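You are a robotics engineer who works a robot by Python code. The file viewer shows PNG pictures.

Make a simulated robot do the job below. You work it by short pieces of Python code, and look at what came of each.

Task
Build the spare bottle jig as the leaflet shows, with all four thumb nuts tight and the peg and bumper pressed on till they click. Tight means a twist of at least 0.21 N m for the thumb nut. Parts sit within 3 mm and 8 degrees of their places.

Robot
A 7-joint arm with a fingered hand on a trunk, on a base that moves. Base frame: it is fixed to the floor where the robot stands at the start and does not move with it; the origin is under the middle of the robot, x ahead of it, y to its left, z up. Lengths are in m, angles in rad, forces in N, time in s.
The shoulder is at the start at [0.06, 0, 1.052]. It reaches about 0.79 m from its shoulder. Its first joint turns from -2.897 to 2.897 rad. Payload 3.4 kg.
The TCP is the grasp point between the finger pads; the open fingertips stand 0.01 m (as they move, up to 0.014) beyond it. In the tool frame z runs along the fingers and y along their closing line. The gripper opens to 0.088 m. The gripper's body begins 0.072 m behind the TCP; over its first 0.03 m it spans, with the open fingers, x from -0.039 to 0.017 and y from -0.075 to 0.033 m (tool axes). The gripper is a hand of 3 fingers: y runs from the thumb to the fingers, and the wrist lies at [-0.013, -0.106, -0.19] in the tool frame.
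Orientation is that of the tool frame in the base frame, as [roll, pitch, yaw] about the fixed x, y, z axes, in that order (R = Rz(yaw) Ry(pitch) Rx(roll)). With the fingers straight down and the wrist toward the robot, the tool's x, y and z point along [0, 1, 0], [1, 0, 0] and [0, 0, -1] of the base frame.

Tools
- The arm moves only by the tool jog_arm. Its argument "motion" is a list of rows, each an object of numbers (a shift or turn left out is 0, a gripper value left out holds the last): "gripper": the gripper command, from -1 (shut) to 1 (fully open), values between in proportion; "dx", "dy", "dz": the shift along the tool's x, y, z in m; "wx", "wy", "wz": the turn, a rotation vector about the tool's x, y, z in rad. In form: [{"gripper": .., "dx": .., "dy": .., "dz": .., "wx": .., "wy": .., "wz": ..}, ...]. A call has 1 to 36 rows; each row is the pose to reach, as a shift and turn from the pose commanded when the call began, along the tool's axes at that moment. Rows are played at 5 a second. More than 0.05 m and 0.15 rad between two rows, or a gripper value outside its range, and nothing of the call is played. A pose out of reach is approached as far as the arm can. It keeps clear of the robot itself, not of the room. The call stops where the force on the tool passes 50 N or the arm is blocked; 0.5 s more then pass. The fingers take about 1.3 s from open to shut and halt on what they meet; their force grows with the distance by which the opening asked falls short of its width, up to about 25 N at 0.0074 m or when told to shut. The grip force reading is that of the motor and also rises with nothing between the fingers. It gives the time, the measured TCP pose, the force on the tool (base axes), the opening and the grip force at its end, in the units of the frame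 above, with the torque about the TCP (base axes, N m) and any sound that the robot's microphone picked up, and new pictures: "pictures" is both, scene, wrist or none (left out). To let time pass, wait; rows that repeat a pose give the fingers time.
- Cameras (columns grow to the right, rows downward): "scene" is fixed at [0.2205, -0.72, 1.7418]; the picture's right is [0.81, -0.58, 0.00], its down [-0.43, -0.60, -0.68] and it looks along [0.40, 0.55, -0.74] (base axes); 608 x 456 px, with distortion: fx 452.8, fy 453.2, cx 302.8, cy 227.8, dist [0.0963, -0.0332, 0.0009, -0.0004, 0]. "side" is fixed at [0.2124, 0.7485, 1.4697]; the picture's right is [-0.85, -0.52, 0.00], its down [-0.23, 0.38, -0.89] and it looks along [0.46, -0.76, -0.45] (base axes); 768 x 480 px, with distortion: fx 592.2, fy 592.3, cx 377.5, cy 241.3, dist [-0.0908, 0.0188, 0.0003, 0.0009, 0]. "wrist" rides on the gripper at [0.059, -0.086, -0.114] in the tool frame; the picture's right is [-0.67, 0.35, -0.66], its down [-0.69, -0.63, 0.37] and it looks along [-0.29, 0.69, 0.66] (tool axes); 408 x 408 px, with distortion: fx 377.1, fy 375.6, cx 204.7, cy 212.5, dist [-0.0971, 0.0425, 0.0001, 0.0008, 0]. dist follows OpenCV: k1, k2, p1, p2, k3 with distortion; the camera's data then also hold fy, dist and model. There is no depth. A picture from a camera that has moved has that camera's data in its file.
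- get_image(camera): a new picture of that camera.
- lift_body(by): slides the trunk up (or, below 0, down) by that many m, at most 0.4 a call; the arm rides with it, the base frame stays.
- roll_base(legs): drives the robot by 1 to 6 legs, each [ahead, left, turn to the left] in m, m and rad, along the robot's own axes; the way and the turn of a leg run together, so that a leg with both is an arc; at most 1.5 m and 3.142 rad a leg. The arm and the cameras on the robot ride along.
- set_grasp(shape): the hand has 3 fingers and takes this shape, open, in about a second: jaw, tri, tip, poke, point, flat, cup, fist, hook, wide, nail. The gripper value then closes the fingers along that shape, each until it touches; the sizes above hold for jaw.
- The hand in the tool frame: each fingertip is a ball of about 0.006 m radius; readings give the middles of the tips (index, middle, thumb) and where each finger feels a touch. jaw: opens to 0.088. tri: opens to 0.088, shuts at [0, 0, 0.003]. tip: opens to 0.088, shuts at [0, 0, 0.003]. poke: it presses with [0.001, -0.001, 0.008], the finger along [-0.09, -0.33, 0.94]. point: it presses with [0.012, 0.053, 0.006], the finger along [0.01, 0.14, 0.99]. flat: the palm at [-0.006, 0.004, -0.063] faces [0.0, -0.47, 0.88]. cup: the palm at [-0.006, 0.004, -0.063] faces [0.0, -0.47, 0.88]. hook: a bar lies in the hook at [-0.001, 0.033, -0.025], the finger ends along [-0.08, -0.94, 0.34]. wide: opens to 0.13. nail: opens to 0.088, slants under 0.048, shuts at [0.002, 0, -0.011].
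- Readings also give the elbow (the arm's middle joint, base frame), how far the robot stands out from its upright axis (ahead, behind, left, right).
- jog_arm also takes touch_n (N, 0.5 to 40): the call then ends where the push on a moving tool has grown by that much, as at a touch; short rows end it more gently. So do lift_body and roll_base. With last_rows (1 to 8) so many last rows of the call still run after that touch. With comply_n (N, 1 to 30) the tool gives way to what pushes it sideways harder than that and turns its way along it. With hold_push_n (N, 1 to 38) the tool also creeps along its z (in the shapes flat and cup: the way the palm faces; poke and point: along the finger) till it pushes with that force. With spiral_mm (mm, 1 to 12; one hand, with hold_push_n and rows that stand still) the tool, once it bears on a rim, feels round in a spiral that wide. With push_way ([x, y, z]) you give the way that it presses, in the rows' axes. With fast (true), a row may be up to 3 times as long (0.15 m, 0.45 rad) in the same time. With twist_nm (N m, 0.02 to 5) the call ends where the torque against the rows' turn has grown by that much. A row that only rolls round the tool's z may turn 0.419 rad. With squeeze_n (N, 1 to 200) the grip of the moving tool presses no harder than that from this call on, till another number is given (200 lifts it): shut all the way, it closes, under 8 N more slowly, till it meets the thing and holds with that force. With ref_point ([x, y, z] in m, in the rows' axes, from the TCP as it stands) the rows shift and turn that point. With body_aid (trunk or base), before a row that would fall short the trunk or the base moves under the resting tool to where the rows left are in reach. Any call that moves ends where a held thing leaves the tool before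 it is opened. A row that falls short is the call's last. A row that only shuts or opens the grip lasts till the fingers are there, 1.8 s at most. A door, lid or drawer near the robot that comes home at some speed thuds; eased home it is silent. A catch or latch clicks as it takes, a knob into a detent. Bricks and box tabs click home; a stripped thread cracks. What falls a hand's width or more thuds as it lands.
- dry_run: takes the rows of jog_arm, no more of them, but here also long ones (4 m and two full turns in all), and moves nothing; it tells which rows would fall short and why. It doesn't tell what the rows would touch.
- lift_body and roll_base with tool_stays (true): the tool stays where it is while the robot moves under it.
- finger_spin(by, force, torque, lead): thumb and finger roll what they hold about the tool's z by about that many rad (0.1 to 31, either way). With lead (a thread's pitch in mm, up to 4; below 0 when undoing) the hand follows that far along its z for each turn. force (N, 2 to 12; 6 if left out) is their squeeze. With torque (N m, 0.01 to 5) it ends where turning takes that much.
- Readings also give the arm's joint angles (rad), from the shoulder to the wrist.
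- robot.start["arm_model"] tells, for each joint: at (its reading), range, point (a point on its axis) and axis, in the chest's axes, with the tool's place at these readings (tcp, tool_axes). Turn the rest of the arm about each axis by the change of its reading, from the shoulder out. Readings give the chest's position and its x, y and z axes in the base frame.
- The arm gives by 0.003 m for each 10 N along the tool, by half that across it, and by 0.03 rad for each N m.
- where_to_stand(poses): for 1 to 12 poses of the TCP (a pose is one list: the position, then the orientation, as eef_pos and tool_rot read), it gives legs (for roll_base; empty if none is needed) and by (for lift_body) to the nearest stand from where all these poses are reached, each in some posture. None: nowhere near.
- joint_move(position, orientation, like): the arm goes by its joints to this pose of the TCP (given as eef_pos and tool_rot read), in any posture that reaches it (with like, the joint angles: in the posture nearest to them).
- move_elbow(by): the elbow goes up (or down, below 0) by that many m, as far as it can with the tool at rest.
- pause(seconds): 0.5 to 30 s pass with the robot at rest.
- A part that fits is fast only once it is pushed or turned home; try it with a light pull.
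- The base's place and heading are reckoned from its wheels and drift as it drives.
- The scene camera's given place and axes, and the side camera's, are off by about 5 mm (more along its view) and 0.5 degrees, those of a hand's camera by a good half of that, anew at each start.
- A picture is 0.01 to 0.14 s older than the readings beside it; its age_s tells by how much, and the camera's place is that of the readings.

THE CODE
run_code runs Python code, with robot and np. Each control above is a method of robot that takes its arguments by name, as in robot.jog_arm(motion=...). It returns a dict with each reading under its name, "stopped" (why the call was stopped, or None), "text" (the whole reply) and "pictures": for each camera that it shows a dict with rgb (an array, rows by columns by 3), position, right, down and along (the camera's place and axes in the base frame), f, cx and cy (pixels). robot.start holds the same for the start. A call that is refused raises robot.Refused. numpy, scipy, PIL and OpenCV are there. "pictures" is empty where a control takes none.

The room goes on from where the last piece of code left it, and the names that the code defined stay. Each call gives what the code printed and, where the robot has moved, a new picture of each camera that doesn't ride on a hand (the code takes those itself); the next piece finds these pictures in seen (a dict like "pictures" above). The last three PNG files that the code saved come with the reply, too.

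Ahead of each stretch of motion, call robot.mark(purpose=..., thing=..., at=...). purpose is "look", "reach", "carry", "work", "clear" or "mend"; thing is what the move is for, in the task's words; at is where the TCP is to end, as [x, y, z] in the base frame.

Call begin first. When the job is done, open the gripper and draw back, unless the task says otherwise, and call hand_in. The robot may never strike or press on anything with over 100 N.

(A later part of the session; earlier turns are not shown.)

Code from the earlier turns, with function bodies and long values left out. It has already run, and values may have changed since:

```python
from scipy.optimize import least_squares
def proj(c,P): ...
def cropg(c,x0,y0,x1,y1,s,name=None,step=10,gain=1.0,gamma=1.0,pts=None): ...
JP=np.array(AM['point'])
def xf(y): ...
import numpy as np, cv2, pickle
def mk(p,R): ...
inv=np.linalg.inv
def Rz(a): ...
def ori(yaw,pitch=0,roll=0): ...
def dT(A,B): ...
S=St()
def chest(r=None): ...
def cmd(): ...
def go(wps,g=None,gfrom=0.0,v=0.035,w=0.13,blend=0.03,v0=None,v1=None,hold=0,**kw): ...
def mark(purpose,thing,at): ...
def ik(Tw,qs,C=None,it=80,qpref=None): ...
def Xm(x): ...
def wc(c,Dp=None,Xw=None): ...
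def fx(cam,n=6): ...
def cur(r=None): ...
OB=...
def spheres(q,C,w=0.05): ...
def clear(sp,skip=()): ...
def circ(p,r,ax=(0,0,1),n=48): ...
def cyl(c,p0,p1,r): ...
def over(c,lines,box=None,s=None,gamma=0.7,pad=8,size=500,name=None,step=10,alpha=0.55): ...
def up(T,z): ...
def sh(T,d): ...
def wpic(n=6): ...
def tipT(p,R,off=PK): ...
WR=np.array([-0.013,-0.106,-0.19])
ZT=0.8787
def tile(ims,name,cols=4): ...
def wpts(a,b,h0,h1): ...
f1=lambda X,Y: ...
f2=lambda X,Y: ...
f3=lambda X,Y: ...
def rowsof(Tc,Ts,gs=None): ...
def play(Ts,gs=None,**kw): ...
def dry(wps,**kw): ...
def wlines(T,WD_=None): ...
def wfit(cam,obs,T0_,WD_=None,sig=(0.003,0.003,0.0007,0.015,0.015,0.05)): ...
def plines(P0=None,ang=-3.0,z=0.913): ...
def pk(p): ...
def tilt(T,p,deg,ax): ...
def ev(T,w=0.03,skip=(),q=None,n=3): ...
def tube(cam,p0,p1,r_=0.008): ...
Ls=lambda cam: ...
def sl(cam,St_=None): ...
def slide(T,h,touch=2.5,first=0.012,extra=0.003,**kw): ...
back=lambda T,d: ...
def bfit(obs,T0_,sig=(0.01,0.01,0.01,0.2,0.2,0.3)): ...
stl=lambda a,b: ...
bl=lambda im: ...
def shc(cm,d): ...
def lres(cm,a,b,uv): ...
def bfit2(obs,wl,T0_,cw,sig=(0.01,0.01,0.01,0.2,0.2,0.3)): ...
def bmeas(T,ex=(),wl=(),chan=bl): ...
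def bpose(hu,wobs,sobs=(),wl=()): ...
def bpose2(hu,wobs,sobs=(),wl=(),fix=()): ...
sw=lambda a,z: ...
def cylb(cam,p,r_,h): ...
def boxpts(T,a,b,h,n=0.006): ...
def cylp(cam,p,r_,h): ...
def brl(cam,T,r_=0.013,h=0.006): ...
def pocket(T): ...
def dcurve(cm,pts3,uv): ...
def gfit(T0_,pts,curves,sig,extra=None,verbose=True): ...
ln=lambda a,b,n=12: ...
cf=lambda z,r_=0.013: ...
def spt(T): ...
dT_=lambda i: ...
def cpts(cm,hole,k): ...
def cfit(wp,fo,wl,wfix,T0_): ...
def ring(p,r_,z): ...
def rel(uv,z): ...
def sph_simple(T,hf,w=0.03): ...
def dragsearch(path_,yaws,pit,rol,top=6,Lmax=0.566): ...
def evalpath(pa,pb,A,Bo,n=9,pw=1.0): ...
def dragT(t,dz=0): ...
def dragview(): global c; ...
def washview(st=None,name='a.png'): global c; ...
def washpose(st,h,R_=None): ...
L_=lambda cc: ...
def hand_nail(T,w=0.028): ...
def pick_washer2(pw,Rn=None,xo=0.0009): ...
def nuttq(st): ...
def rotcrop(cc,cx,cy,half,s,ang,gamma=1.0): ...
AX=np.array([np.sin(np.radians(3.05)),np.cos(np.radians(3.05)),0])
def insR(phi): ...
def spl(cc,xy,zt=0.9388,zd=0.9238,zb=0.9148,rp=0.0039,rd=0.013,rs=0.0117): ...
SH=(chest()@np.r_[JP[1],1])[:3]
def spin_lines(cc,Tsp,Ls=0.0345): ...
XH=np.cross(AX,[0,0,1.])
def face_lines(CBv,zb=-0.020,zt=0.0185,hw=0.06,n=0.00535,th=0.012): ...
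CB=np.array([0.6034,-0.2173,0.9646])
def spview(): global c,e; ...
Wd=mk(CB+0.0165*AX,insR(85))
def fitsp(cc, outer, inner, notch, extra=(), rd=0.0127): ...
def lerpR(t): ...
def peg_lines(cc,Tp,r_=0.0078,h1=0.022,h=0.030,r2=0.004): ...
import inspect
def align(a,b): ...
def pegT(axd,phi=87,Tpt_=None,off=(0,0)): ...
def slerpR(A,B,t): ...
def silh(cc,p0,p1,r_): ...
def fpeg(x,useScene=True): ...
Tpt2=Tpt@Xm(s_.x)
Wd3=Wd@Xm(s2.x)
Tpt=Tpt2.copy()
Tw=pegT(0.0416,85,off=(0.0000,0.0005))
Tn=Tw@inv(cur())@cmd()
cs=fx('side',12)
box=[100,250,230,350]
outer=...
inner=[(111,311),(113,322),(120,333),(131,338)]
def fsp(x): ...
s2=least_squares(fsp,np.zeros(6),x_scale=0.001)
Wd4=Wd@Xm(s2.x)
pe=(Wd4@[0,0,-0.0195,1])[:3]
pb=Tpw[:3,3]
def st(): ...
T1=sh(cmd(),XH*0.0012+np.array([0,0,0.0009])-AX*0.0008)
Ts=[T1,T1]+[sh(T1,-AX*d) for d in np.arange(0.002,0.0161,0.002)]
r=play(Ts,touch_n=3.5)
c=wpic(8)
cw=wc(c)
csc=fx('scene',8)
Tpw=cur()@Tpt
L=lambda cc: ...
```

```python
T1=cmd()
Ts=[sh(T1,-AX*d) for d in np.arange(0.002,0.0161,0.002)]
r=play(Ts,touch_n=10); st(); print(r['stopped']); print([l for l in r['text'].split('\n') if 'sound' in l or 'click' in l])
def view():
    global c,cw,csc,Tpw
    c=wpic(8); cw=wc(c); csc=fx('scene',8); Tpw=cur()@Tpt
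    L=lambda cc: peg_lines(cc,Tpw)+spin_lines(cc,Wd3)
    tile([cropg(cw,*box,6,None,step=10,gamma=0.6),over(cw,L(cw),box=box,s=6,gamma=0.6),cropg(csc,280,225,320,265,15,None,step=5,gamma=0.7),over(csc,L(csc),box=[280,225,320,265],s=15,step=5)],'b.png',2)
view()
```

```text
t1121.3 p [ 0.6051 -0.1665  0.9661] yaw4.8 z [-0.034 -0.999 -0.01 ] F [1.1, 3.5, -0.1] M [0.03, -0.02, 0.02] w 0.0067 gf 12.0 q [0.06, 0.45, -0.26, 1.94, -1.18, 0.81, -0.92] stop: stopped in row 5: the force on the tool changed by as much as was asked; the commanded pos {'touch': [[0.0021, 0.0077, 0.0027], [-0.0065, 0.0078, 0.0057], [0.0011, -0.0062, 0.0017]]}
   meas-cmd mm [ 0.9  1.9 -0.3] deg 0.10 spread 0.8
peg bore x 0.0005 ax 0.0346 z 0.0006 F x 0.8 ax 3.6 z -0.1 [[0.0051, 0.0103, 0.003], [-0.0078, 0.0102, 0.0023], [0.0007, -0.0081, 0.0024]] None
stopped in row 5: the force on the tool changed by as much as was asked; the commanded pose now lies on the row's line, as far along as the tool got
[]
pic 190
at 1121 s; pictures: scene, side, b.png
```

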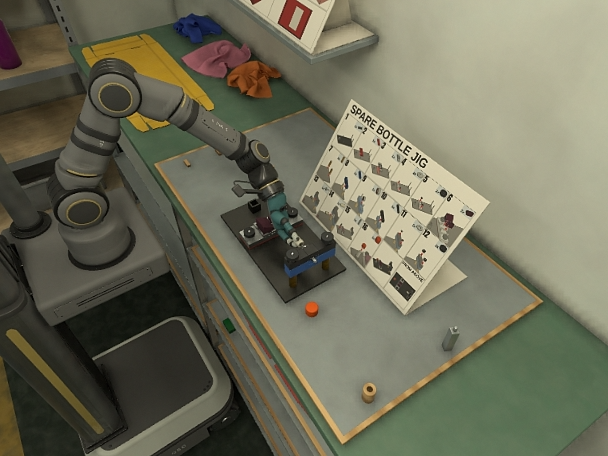

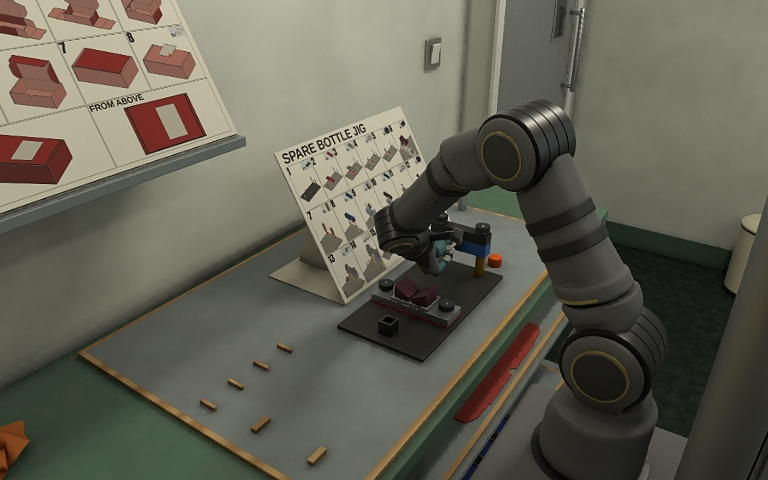

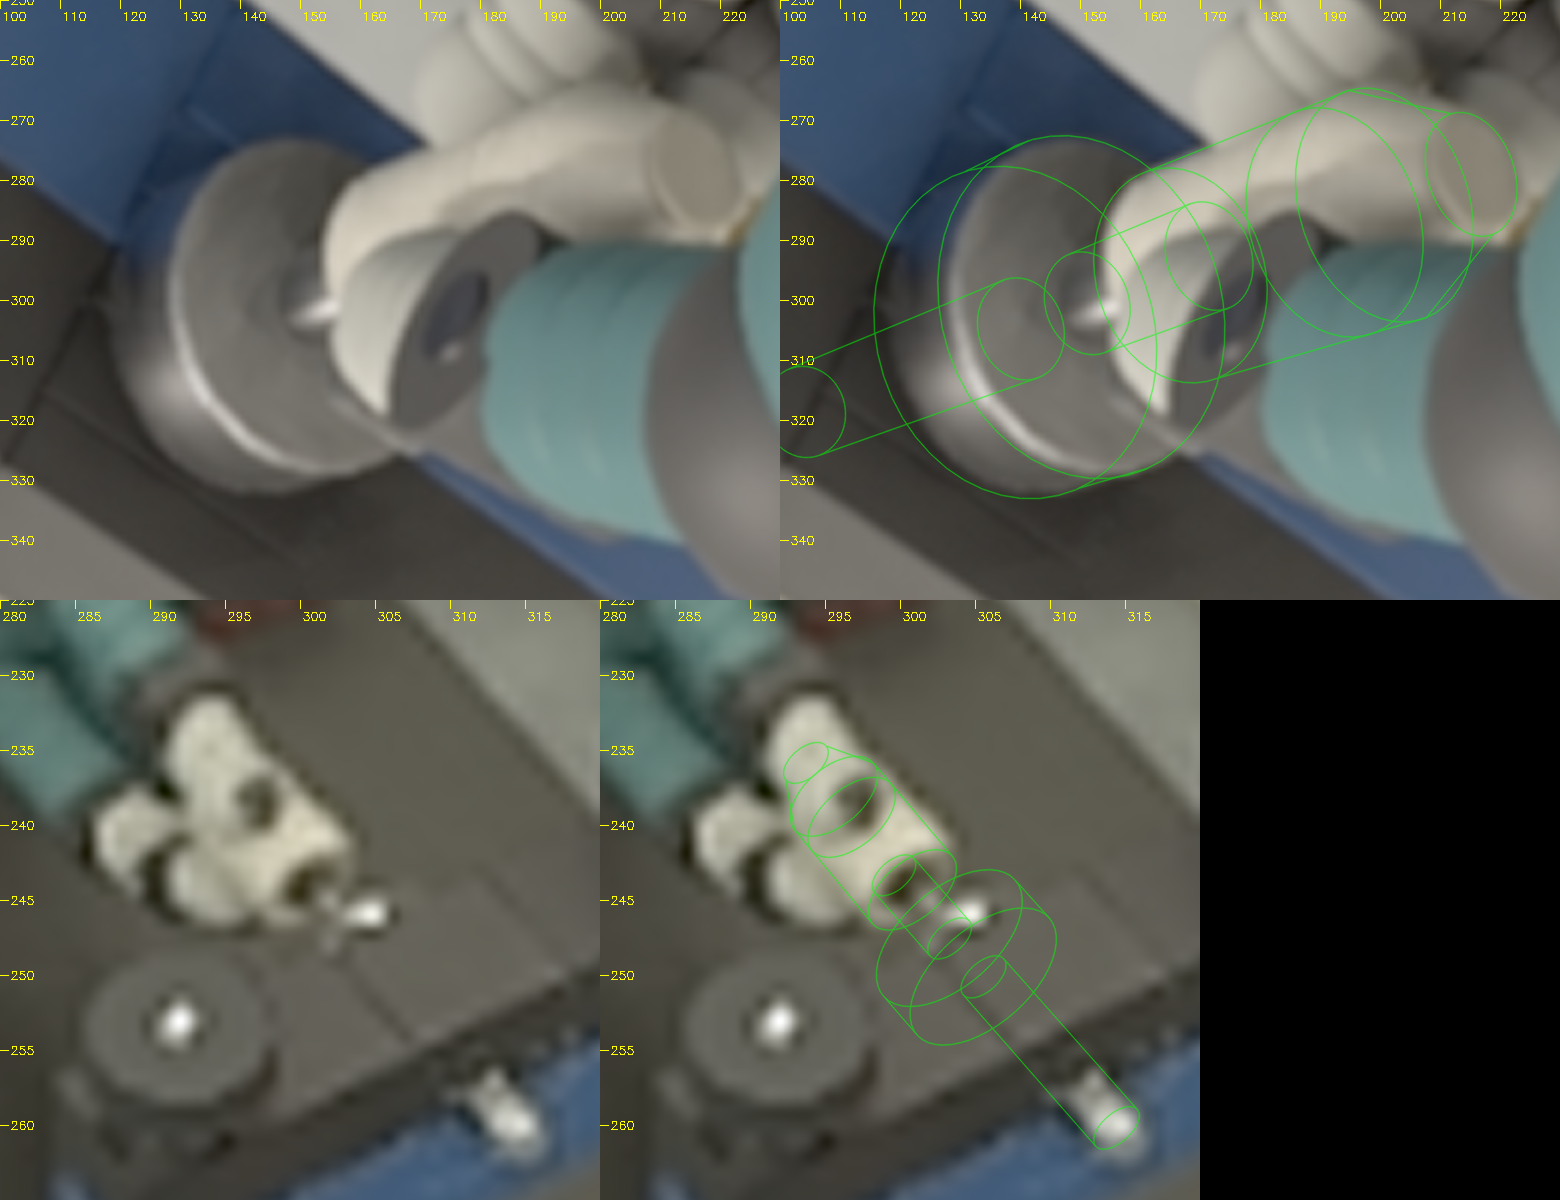

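```python
ref_sc=fx('scene',8)
r=play([cmd()]*4,hold_push_n=16,spiral_mm=4,squeeze_n=15); st(); print(r['text'][:100]); print([l for l in r['text'].split('\n') if not any(l.startswith(k) for k in('time_s','eef','tool_rot','wrist_','grip','shape','finger','joint','elbow','trunk','robot','stands','chest'))])
view()
```

```text
t1125.8 p [ 0.6045 -0.1825  0.9639] yaw4.8 z [-0.03  -0.999 -0.01 ] F [-0.1, 4.3, 0.7] M [-0.02, 0.0, 0.01] w 0.008 gf 14.7 q [0.09, 0.47, -0.28, 1.92, -1.2, 0.77, -0.93] stop: stopped in row 4: it sank and bears again, or is held from two sides; the commanded pose i {'mean force': [-0.21, 5.74, -0.18], 'touch': [[0.0033, 0.0068, 0.0027], [-0.0069, 0.0086, 0.0055], [0.0003, -0.0062, 0.0024]], 'the tool went since the first touch': [-0.0012, -0.0158, -0.0022], 'heard': 'snap'}
   meas-cmd mm [0.6 2.6 1.8] deg 0.16 spread 0.6
peg bore x 0.0008 ax 0.0186 z -0.0016 F x -0.7 ax 5.7 z -0.2 [[0.0039, 0.0087, 0.0031], [-0.0099, 0.0099, 0.0027], [0.0007, -0.0093, 0.0017]] None
time_s: 1125.8
eef_pos: [0.6046, -0.1922, 0.9636]
tool_rot: [-1.581, 0.087, 3.082]
wrist_force: [-0.
['mean force: [-0.21, 5.74, -0.18]', 'touch: [[0.0033, 0.0068, 0.0027], [-0.0069, 0.0086, 0.0055], [0.0003, -0.0062, 0.0024]]', 'the tool went since the first touch: [-0.0012, -0.0158, -0.0022]', 'heard: snap', 'stopped in row 4: it sank and bears again, or is held from two sides; the commanded pose is now the measured one']
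pic 191
at 1126 s; pictures: scene, side, b.png
```

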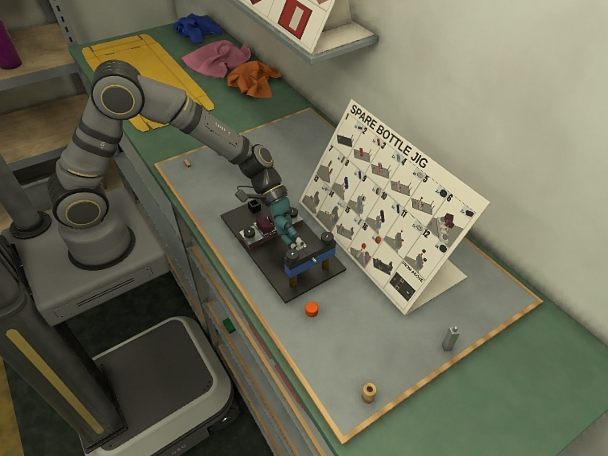

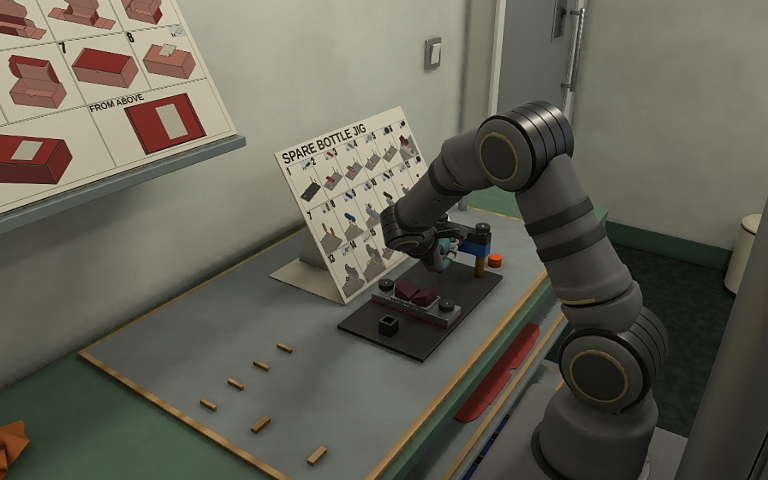

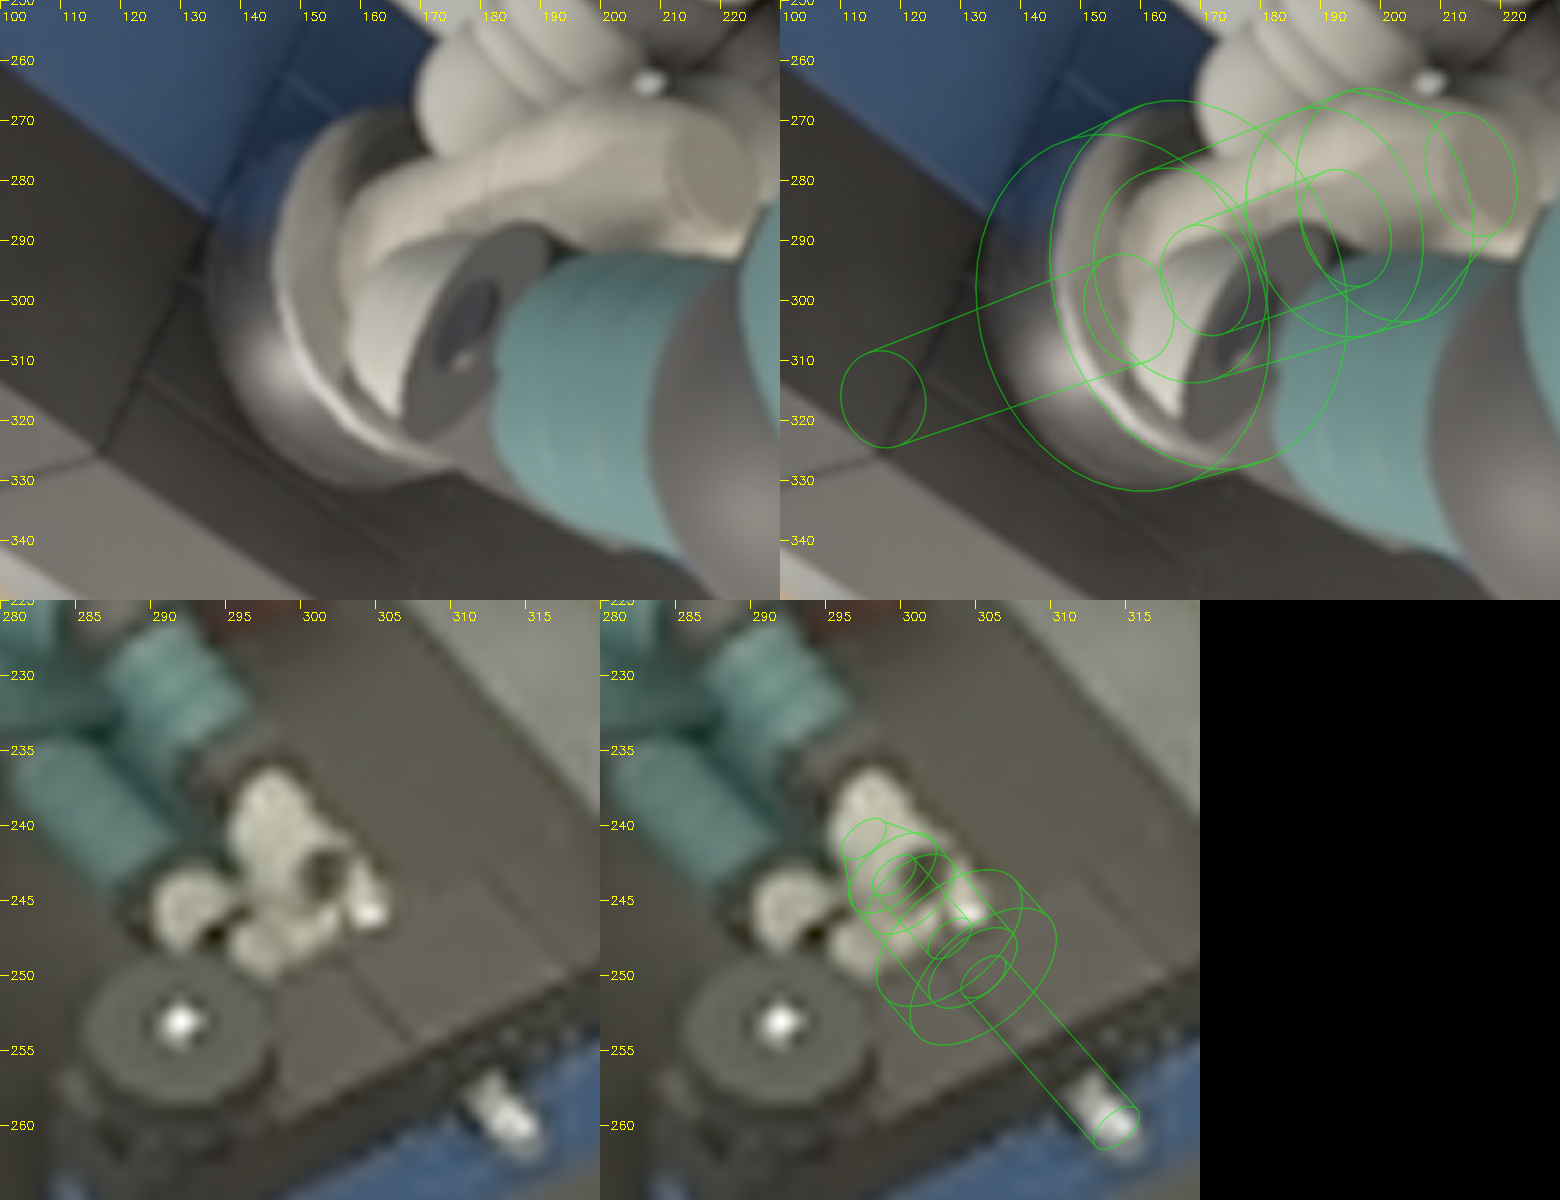

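```python
Th=cur().copy(); Tc0=cmd().copy()
mark('work','peg',sh(Th,AX*0.003))
r=play([sh(Tc0,AX*d) for d in (0.002,0.004,0.006,0.006)],touch_n=9); st(); print(r['stopped'],r.get('heard'))
view()
```

```text
t1127.6 p [ 0.6049 -0.1776  0.9623] yaw4.2 z [-0.031 -0.999 -0.009] F [0.1, 0.1, 1.6] M [-0.05, -0.01, -0.01] w 0.0066 gf 15.5 q [0.08, 0.47, -0.27, 1.93, -1.19, 0.78, -0.92] stop: - {'touch': [[0.0022, 0.006, 0.0021], [-0.0085, 0.0086, 0.0032], [-0.0011, -0.0057, 0.0023]]}
   meas-cmd mm [0.6 1.5 0.3] deg 0.16 spread 0.6
peg bore x 0.0009 ax 0.0235 z -0.0031 F x 0.1 ax 0.1 z 1.6 [[0.0039, 0.0087, 0.0031], [-0.0099, 0.0099, 0.0027], [0.0007, -0.0093, 0.0017]] None
None None
pic 192
at 1128 s; pictures: scene, side, b.png
```

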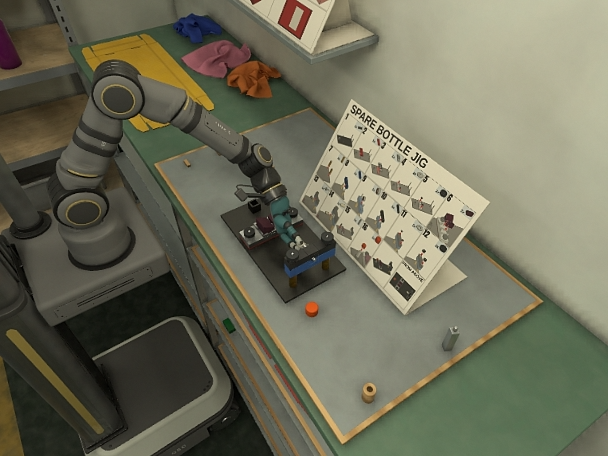

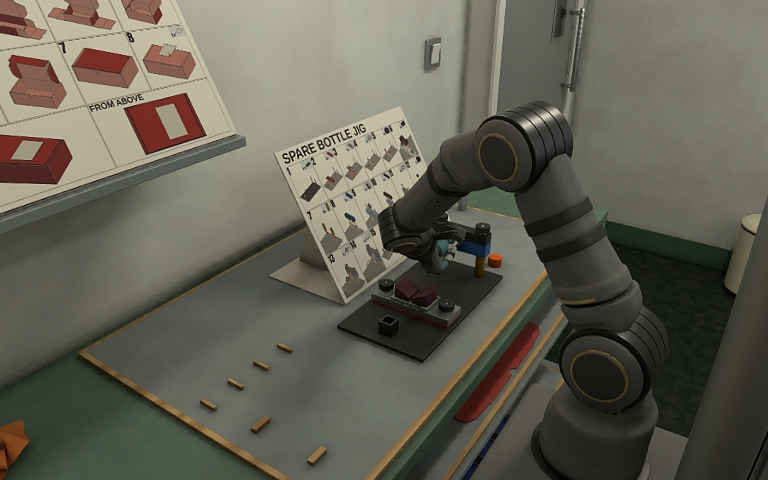

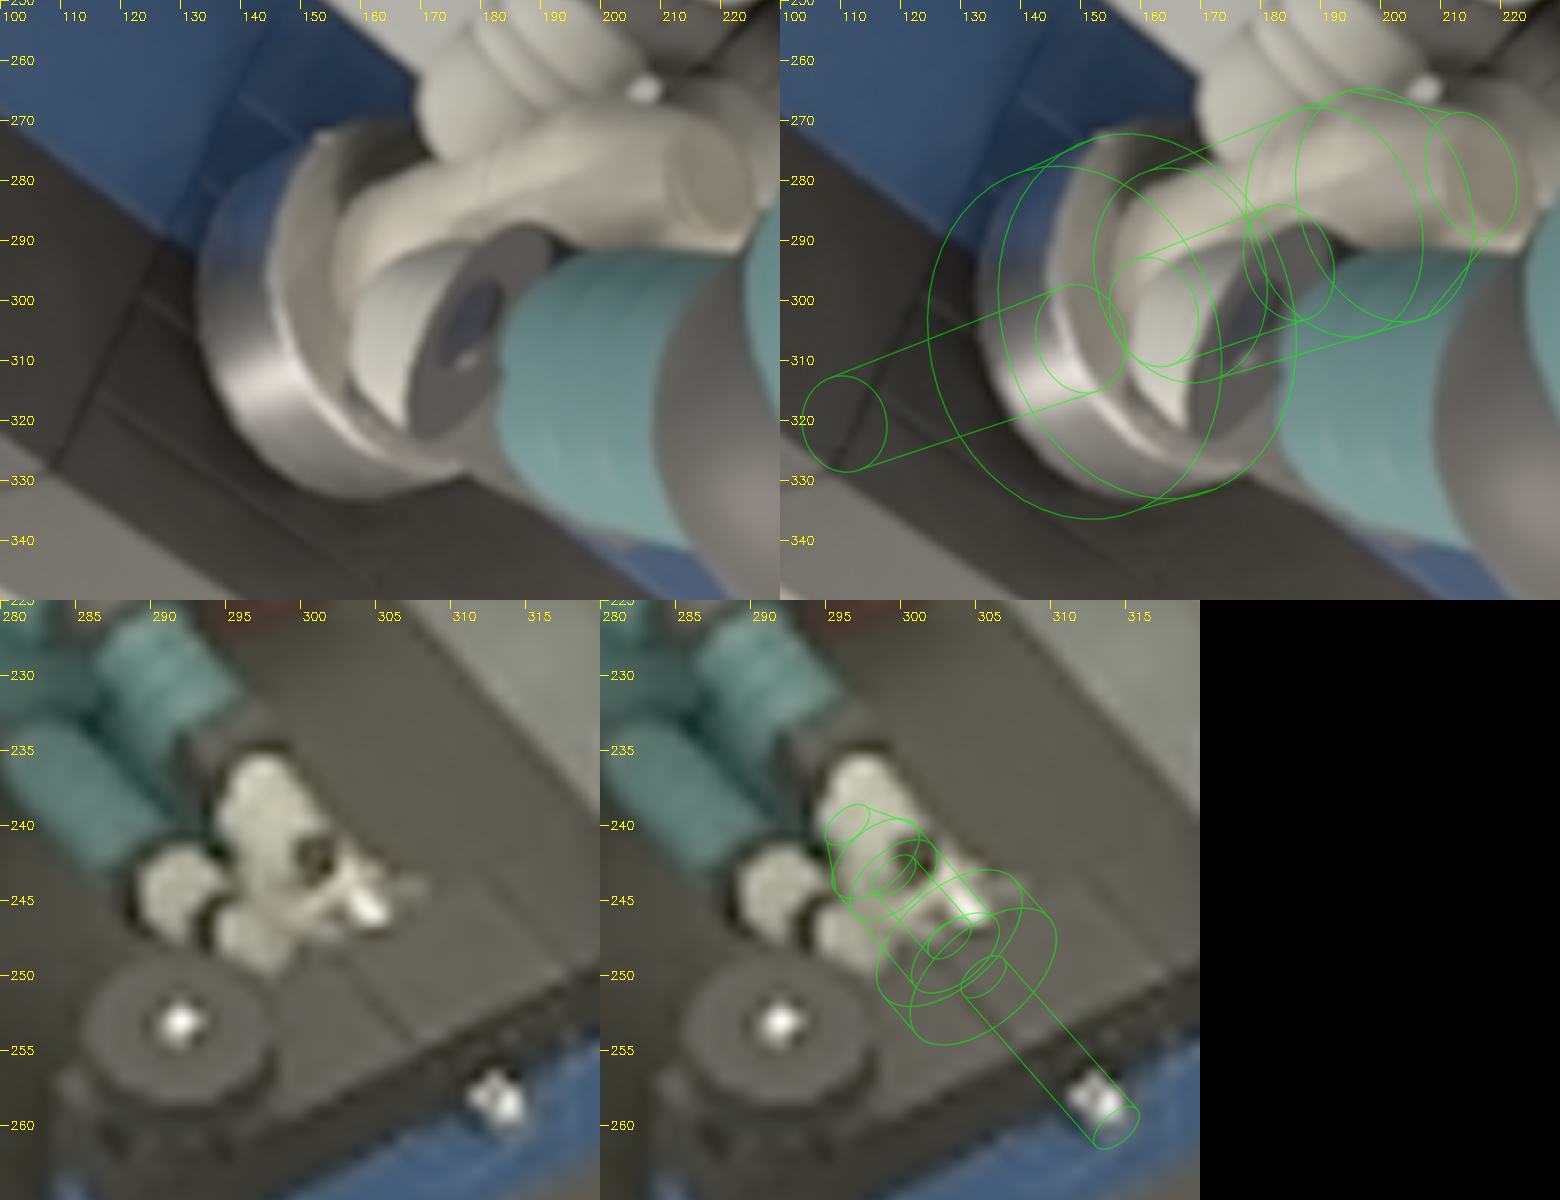

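```python
T1=sh(cmd(),[0,0,0.0009])
mark('work','peg',Th)
r=play([sh(T1,-AX*d) for d in (0.002,0.004,0.0055,0.007,0.0085,0.010,0.010)],touch_n=7); st(); print(r['stopped'],r.get('heard'))
view()
Ta=sh(cur(),AX*0.028)
print(ev(Ta,w=0.024,n=3))
```

```text
t1129.4 p [ 0.6048 -0.1817  0.9638] yaw4.8 z [-0.03 -1.   -0.01] F [-0.9, 2.8, 0.9] M [-0.01, -0.01, -0.03] w 0.0065 gf 14.6 q [0.08, 0.47, -0.28, 1.92, -1.19, 0.78, -0.93] stop: stopped in row 6: the force on the tool changed by as much as was asked; the commanded pos {'touch': [[0.0028, 0.0067, 0.0029], [-0.0084, 0.0075, 0.0051], [-0.0007, -0.0063, 0.0013]]}
   meas-cmd mm [0.8 1.2 0.9] deg 0.17 spread 0.7
peg bore x 0.0011 ax 0.0194 z -0.0017 F x -1.1 ax 2.7 z 0.9 [[0.0039, 0.0087, 0.0031], [-0.0105, 0.0089, 0.0035], [0.0007, -0.0093, 0.0017]] None
stopped in row 6: the force on the tool changed by as much as was asked; the commanded pose now lies on the row's line, as far along as the tool got None
pic 193
e0.0000 L0.377 q[0.03, 0.44, -0.25, 1.97, -1.18, 0.83, -0.89] [(0.01, 'cradle', 'knuckle'), (0.041, 'table', 'finger'), (0.049, 'spin', 'thumb')]
at 1129 s; pictures: scene, side, b.png
```

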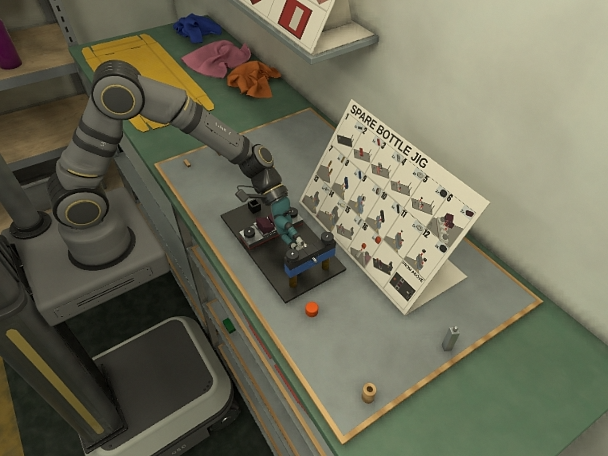

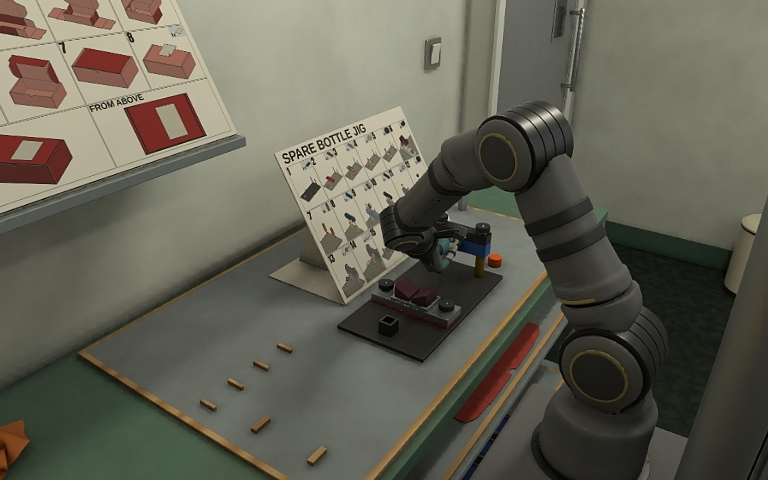

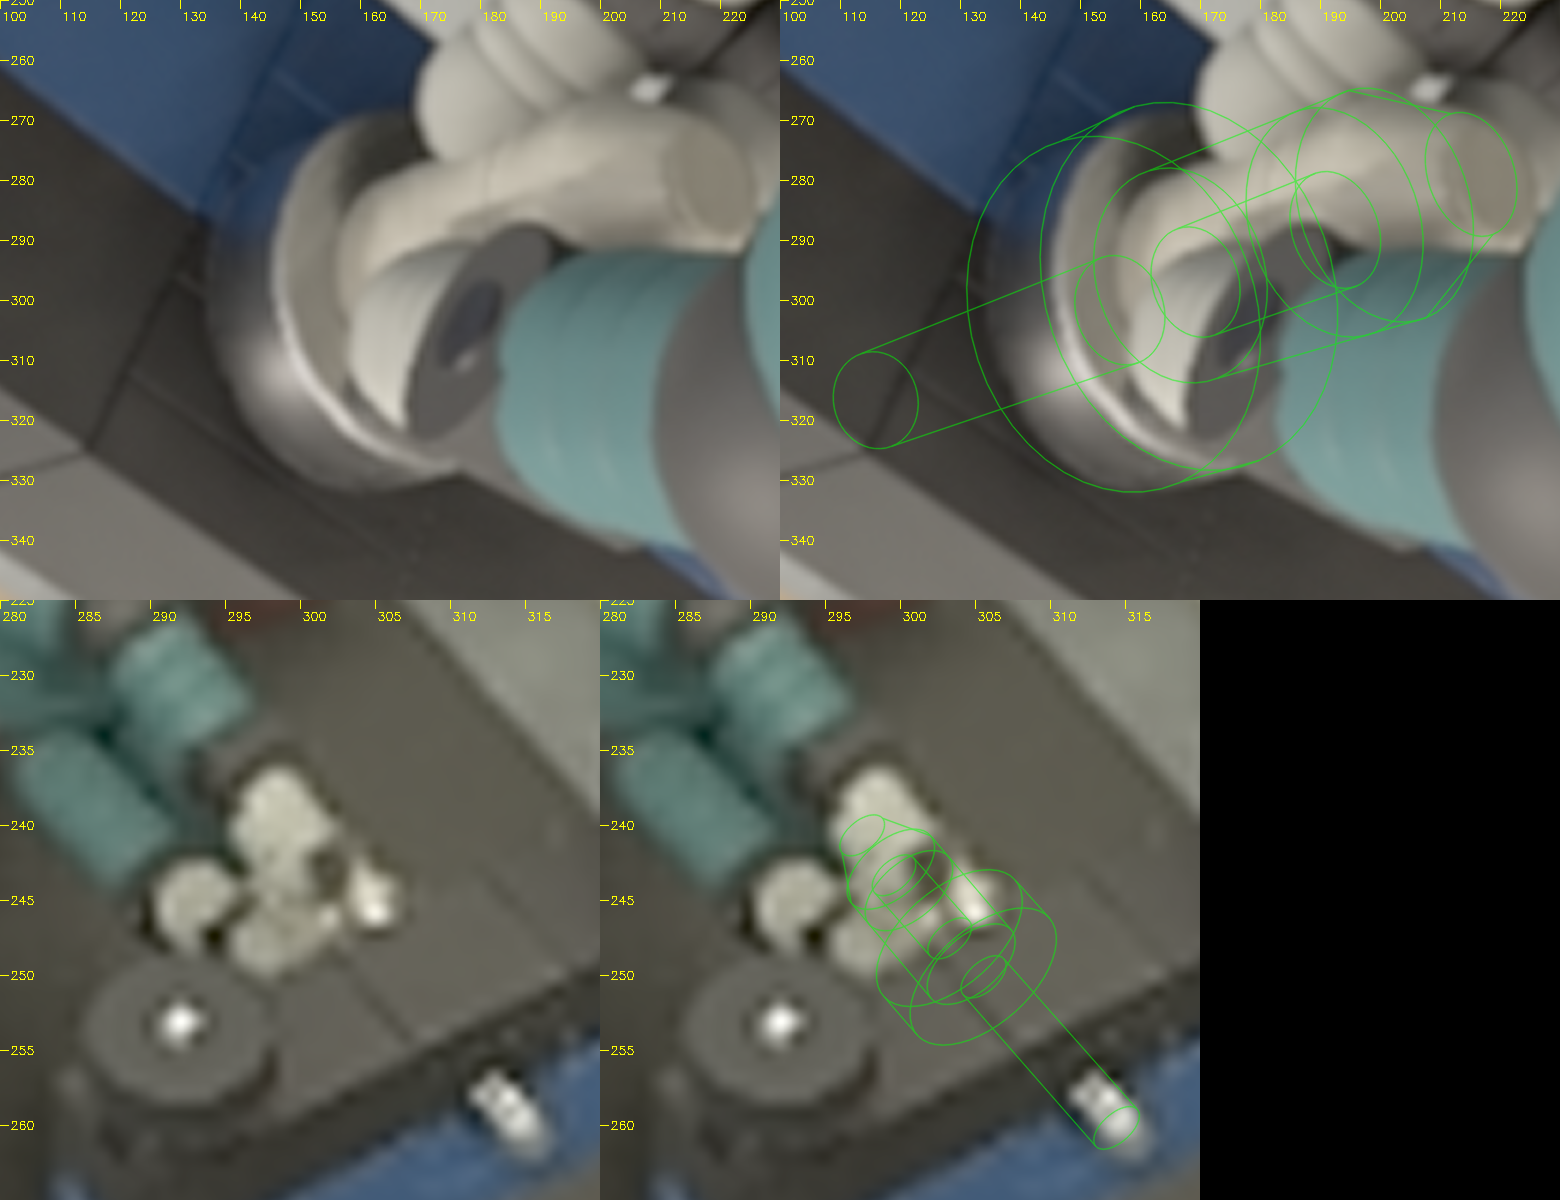

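```python
cs=fx('side',16); csc=fx('scene',16)
PT=np.array([0.7284,-0.5208,0.9593]); BU=np.array([0.5554,-0.2934,0.8975]); SK=np.array([0.6166,0.0399,0.9141])
def cr(cc,p,h,s=None,g=0.8,dz=0):
    u=proj(cc,np.array(p)+[0,0,dz])[0]; return cropg(cc,int(u[0]-h),int(u[1]-h),int(u[0]+h),int(u[1]+h),s or 250/h,None,step=5,gamma=g)
tile([cr(csc,PT,20,dz=-0.04),cr(cs,PT,22,dz=-0.04),cr(csc,BU,12,dz=-0.01),cr(cs,BU,12,dz=-0.01),cr(csc,SK,12,dz=-0.01,g=0.5),cr(cs,SK,16,dz=-0.01,g=0.5)],'a.png',3)
tile([cropg(csc,345,235,425,315,12,None,step=0,gamma=1.0)],'b.png',1)
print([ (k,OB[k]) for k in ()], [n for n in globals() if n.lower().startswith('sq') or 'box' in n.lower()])
```

```text
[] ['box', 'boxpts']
at 1129 s; pictures: a.png, b.png
```

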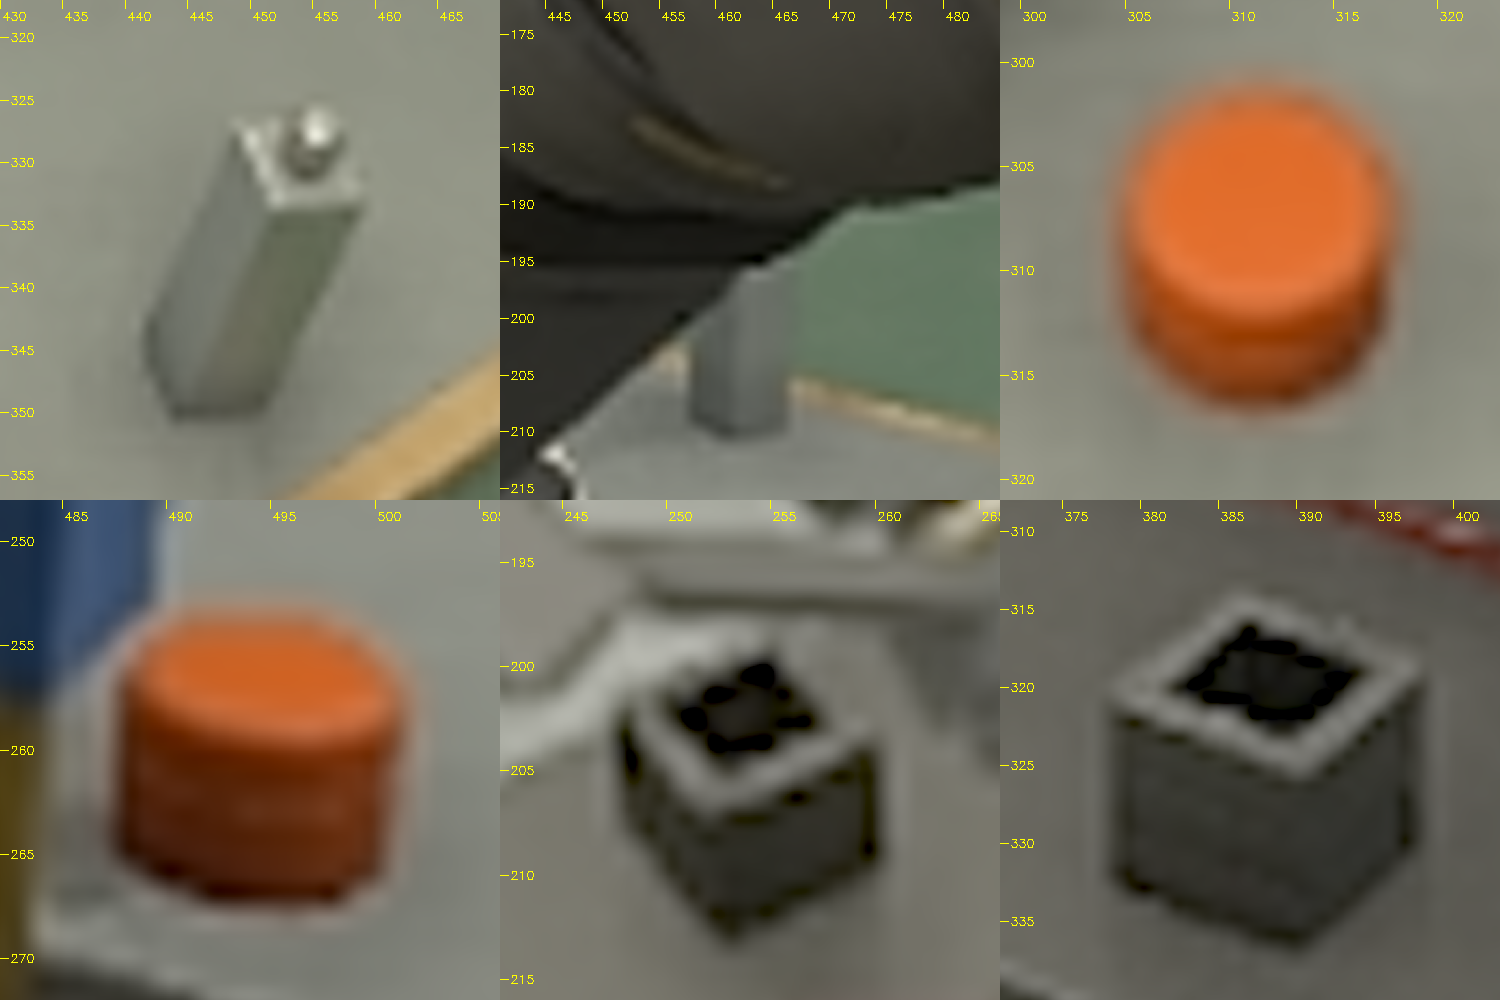

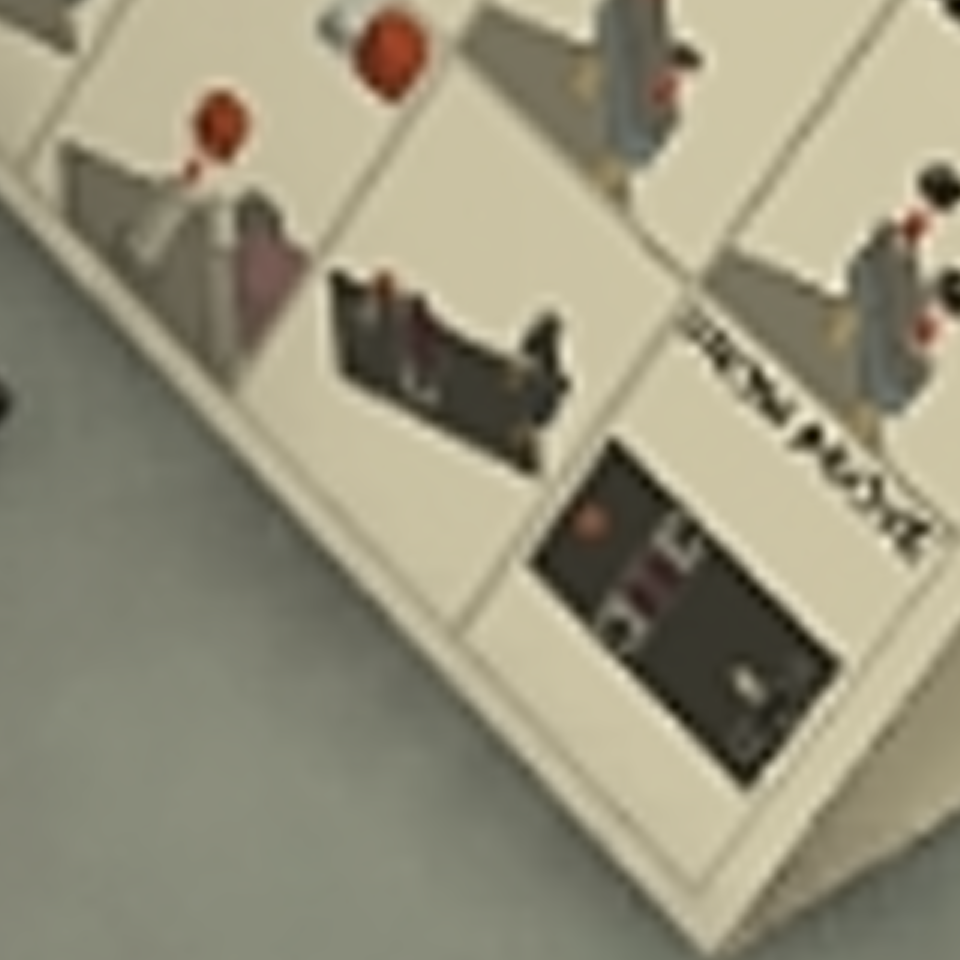

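```python
def sqp(cx,cy,yaw,a,z):
    R=Rz(yaw); return np.array([[cx,cy,z]+R@np.array([sx*a/2,sy*a/2,0]) for sx,sy in((-1,-1),(1,-1),(1,1),(-1,1))])
def sq_lines(cx,cy,yaw,a,z0,z1):
    A=sqp(cx,cy,yaw,a,z0); B=sqp(cx,cy,yaw,a,z1); return [np.r_[A,A[:1]],np.r_[B,B[:1]]]+[np.array([A[i],B[i]]) for i in range(4)]
def fpost(x):
    A=sqp(x[0],x[1],x[2],x[3],ZT); B=sqp(x[0],x[1],x[2],x[3],x[4])
    r_=list((proj(csc,A[[0,1,3]])-[(443.6,350.6),(451.0,350.0),(441.2,344.0)]).ravel())+list((proj(csc,B[[0,1,3]])-[(451.5,333.7),(459.3,333.2),(448.6,326.8)]).ravel())
    return np.array(r_)
s_=least_squares(fpost,[0.728,-0.52,-25,0.016,0.95],x_scale=[.001,.001,1,.001,.001]); xp=s_.x; print(xp.round(4),fpost(xp).round(1))
def fsock(x):
    A=sqp(x[0],x[1],x[2],x[3],0.8893); B=sqp(x[0],x[1],x[2],x[3],x[4]); C_=sqp(x[0],x[1],x[2],x[5],x[4])
    r_=list((proj(cs,B)-[(398.0,318.9),(386.3,314.2),(378.2,320.3),(390.2,325.5)]).ravel())+list((proj(cs,A[[0,2,3]])-[(397.6,330.0),(378.3,332.2),(390.2,337.0)]).ravel())
    r_+=list((proj(cs,C_)-[(394.2,319.1),(386.7,316.0),(381.9,320.0),(389.6,322.9)]).ravel())
    r_+=list((proj(csc,B[[0,1,3]])-[(252.0,207.2),(260.0,202.8),(247.8,201.4)]).ravel())+list((proj(csc,A[[0,1]])-[(253.0,213.3),(260.3,209.4)]).ravel())
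    return np.array(r_)
s_=least_squares(fsock,[0.6166,0.04,-3,0.025,0.914,0.017],x_scale=[.001,.001,1,.001,.001,.001]); xs_=s_.x; print(xs_.round(4),fsock(xs_).round(1))
Lp=sq_lines(*xp[:4],ZT,xp[4]); Ls_=sq_lines(*xs_[:4],0.8893,xs_[4])+sq_lines(*xs_[:3],xs_[5],xs_[4],xs_[4])[:1]
tile([over(csc,Lp+cyl(csc,[xp[0],xp[1],xp[4]],[xp[0],xp[1],xp[4]+0.010],0.004),pad=6,step=5),over(cs,Lp,pad=6,step=5),over(csc,Ls_,pad=4,step=5,gamma=0.5),over(cs,Ls_,pad=4,step=5,gamma=0.5)],'a.png',2)
```

```text
[  0.7287  -0.5207 -29.4212   0.0152   0.9464] [ 0.   0.1 -0.   0.  -0.1 -0.2 -0.   0.1 -0.1 -0.1  0.2  0. ]
[ 0.6163  0.0398 -2.8279  0.0234  0.9136  0.0148] [-0.2 -0.4 -0.2 -0.1  0.2  0.3 -0.  -0.3 -0.1  0.5  0.   0.4 -0.2  0.2  0.1 -0.2  0.1  0.1  0.1  0.2 -0.2  0.2  0.1 -0.3  0.1  0.6 -0.1  0.1 -0.1
  0.2  0.4  0.6]
at 1129 s; pictures: a.png
```

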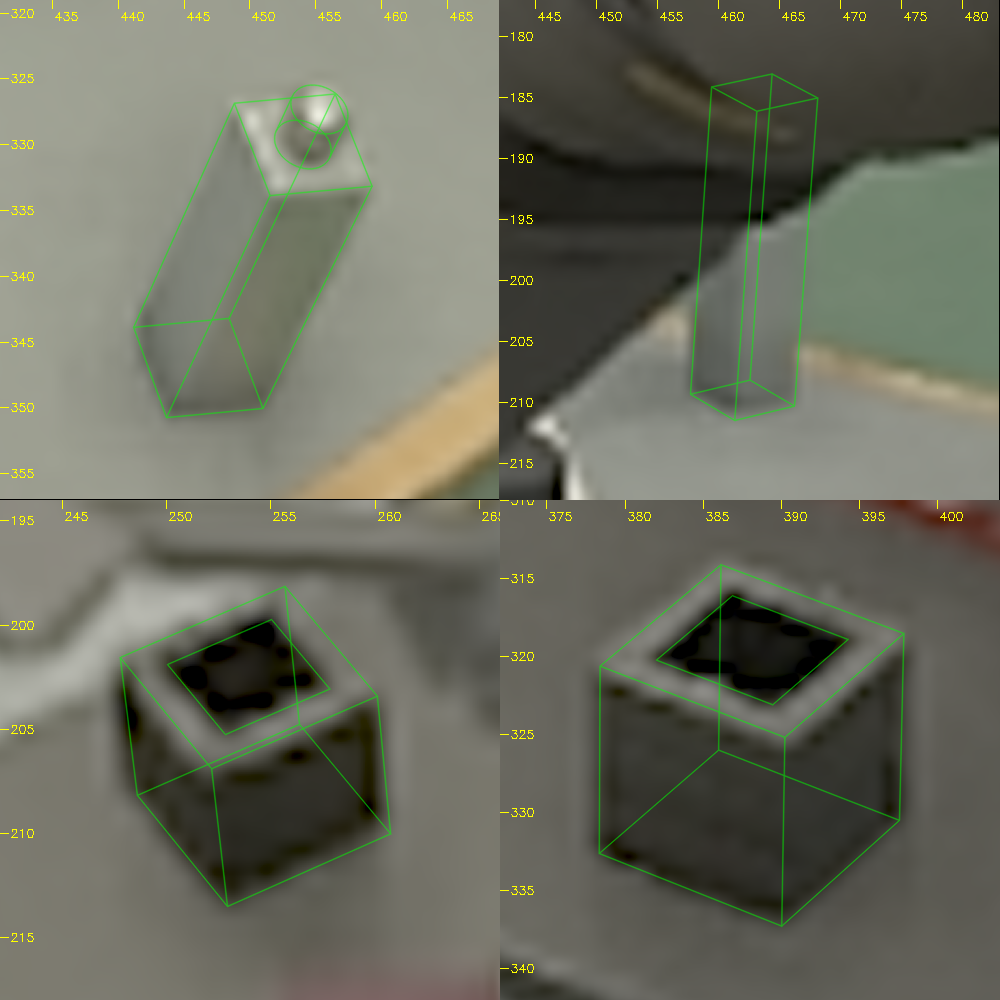

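```python
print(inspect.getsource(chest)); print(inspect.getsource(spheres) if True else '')
bx=S.r['robot x, y, heading']; B=S.D@mk([bx[0],bx[1],0],Rz(np.degrees(bx[2]))); print(B[:3,3],np.degrees(np.arctan2(B[1,0],B[0,0])), xf(B[1,3])-B[0,3])
print(chest().round(4),SH)
yb=-0.155; tgt=np.array([xf(yb)-0.2565,yb,0]); leg=B[:3,:3].T@(tgt-B[:3,3]); print('leg',leg)
C4=sh(chest(),tgt-B[:3,3]*[1,1,0]); SH4=(C4@np.r_[JP[1],1])[:3]; print(SH4)
JS=np.array([-0.002,0.0005,0.003])
def ev4(T,w,q,skip=()):
    for k in range(4): q,e=ik(T,q,C4,30)
    print('e%.4f L%.3f'%(e,np.linalg.norm(T[:3,:3]@WR+T[:3,3]-SH4)),q.round(2),[(round(float(a),3),b,c_) for a,b,c_ in clear(spheres(q,C4,w),skip)[:4]]); return q
qq=np.array([0,0.4,0,1.7,0,0.6,0.])
Tpo=tipT([xp[0],xp[1],xp[4]-0.012],ori(xp[2],0,0),JS); ev4(Tpo,0.035,qq,('post',))
Tso=tipT([xs_[0],xs_[1],0.8893+0.0677-0.012],ori(xs_[2],0,0),JS); ev4(Tso,0.035,qq,('sock',)); ev4(up(Tso,0.06),0.035,qq,('sock',))
for y_ in (-15,0,15): ev4(tipT([BU[0],BU[1],0.889],ori(y_,0,0),JS),0.045,qq,('bump','table'))
```

```text
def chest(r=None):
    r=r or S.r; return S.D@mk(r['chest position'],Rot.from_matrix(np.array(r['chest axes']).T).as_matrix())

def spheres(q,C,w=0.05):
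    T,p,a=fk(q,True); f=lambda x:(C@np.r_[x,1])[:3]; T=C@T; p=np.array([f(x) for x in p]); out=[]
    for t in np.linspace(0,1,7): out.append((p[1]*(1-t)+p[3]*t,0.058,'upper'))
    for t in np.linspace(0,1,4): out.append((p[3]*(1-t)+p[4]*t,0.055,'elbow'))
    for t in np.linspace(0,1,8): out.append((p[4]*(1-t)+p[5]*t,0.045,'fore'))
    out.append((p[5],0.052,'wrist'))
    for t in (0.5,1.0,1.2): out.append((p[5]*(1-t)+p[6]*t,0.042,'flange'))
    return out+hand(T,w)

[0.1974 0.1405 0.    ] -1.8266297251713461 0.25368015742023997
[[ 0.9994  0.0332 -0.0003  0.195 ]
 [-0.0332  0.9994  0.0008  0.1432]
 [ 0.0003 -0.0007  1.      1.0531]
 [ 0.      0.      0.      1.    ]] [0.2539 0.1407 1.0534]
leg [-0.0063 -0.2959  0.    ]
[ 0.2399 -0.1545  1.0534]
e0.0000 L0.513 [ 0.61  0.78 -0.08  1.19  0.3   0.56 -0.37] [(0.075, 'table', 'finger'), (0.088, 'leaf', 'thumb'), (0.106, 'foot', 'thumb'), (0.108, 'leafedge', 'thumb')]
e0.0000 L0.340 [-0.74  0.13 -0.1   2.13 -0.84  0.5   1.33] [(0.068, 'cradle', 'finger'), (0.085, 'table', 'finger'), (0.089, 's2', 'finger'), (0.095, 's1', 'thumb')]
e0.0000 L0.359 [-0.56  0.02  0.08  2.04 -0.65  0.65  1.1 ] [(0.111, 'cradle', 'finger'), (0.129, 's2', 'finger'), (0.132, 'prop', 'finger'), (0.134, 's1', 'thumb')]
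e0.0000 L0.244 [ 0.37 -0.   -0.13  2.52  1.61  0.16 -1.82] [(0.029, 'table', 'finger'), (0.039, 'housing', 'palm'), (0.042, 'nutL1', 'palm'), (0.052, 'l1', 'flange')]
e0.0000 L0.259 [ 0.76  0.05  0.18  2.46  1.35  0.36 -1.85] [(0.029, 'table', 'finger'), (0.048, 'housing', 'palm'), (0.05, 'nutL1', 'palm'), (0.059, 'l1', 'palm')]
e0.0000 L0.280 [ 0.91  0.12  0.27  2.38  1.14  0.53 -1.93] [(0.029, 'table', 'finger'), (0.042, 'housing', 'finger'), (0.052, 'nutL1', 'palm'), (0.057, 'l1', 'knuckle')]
at 1129 s; pictures: none, as the robot has not moved
```

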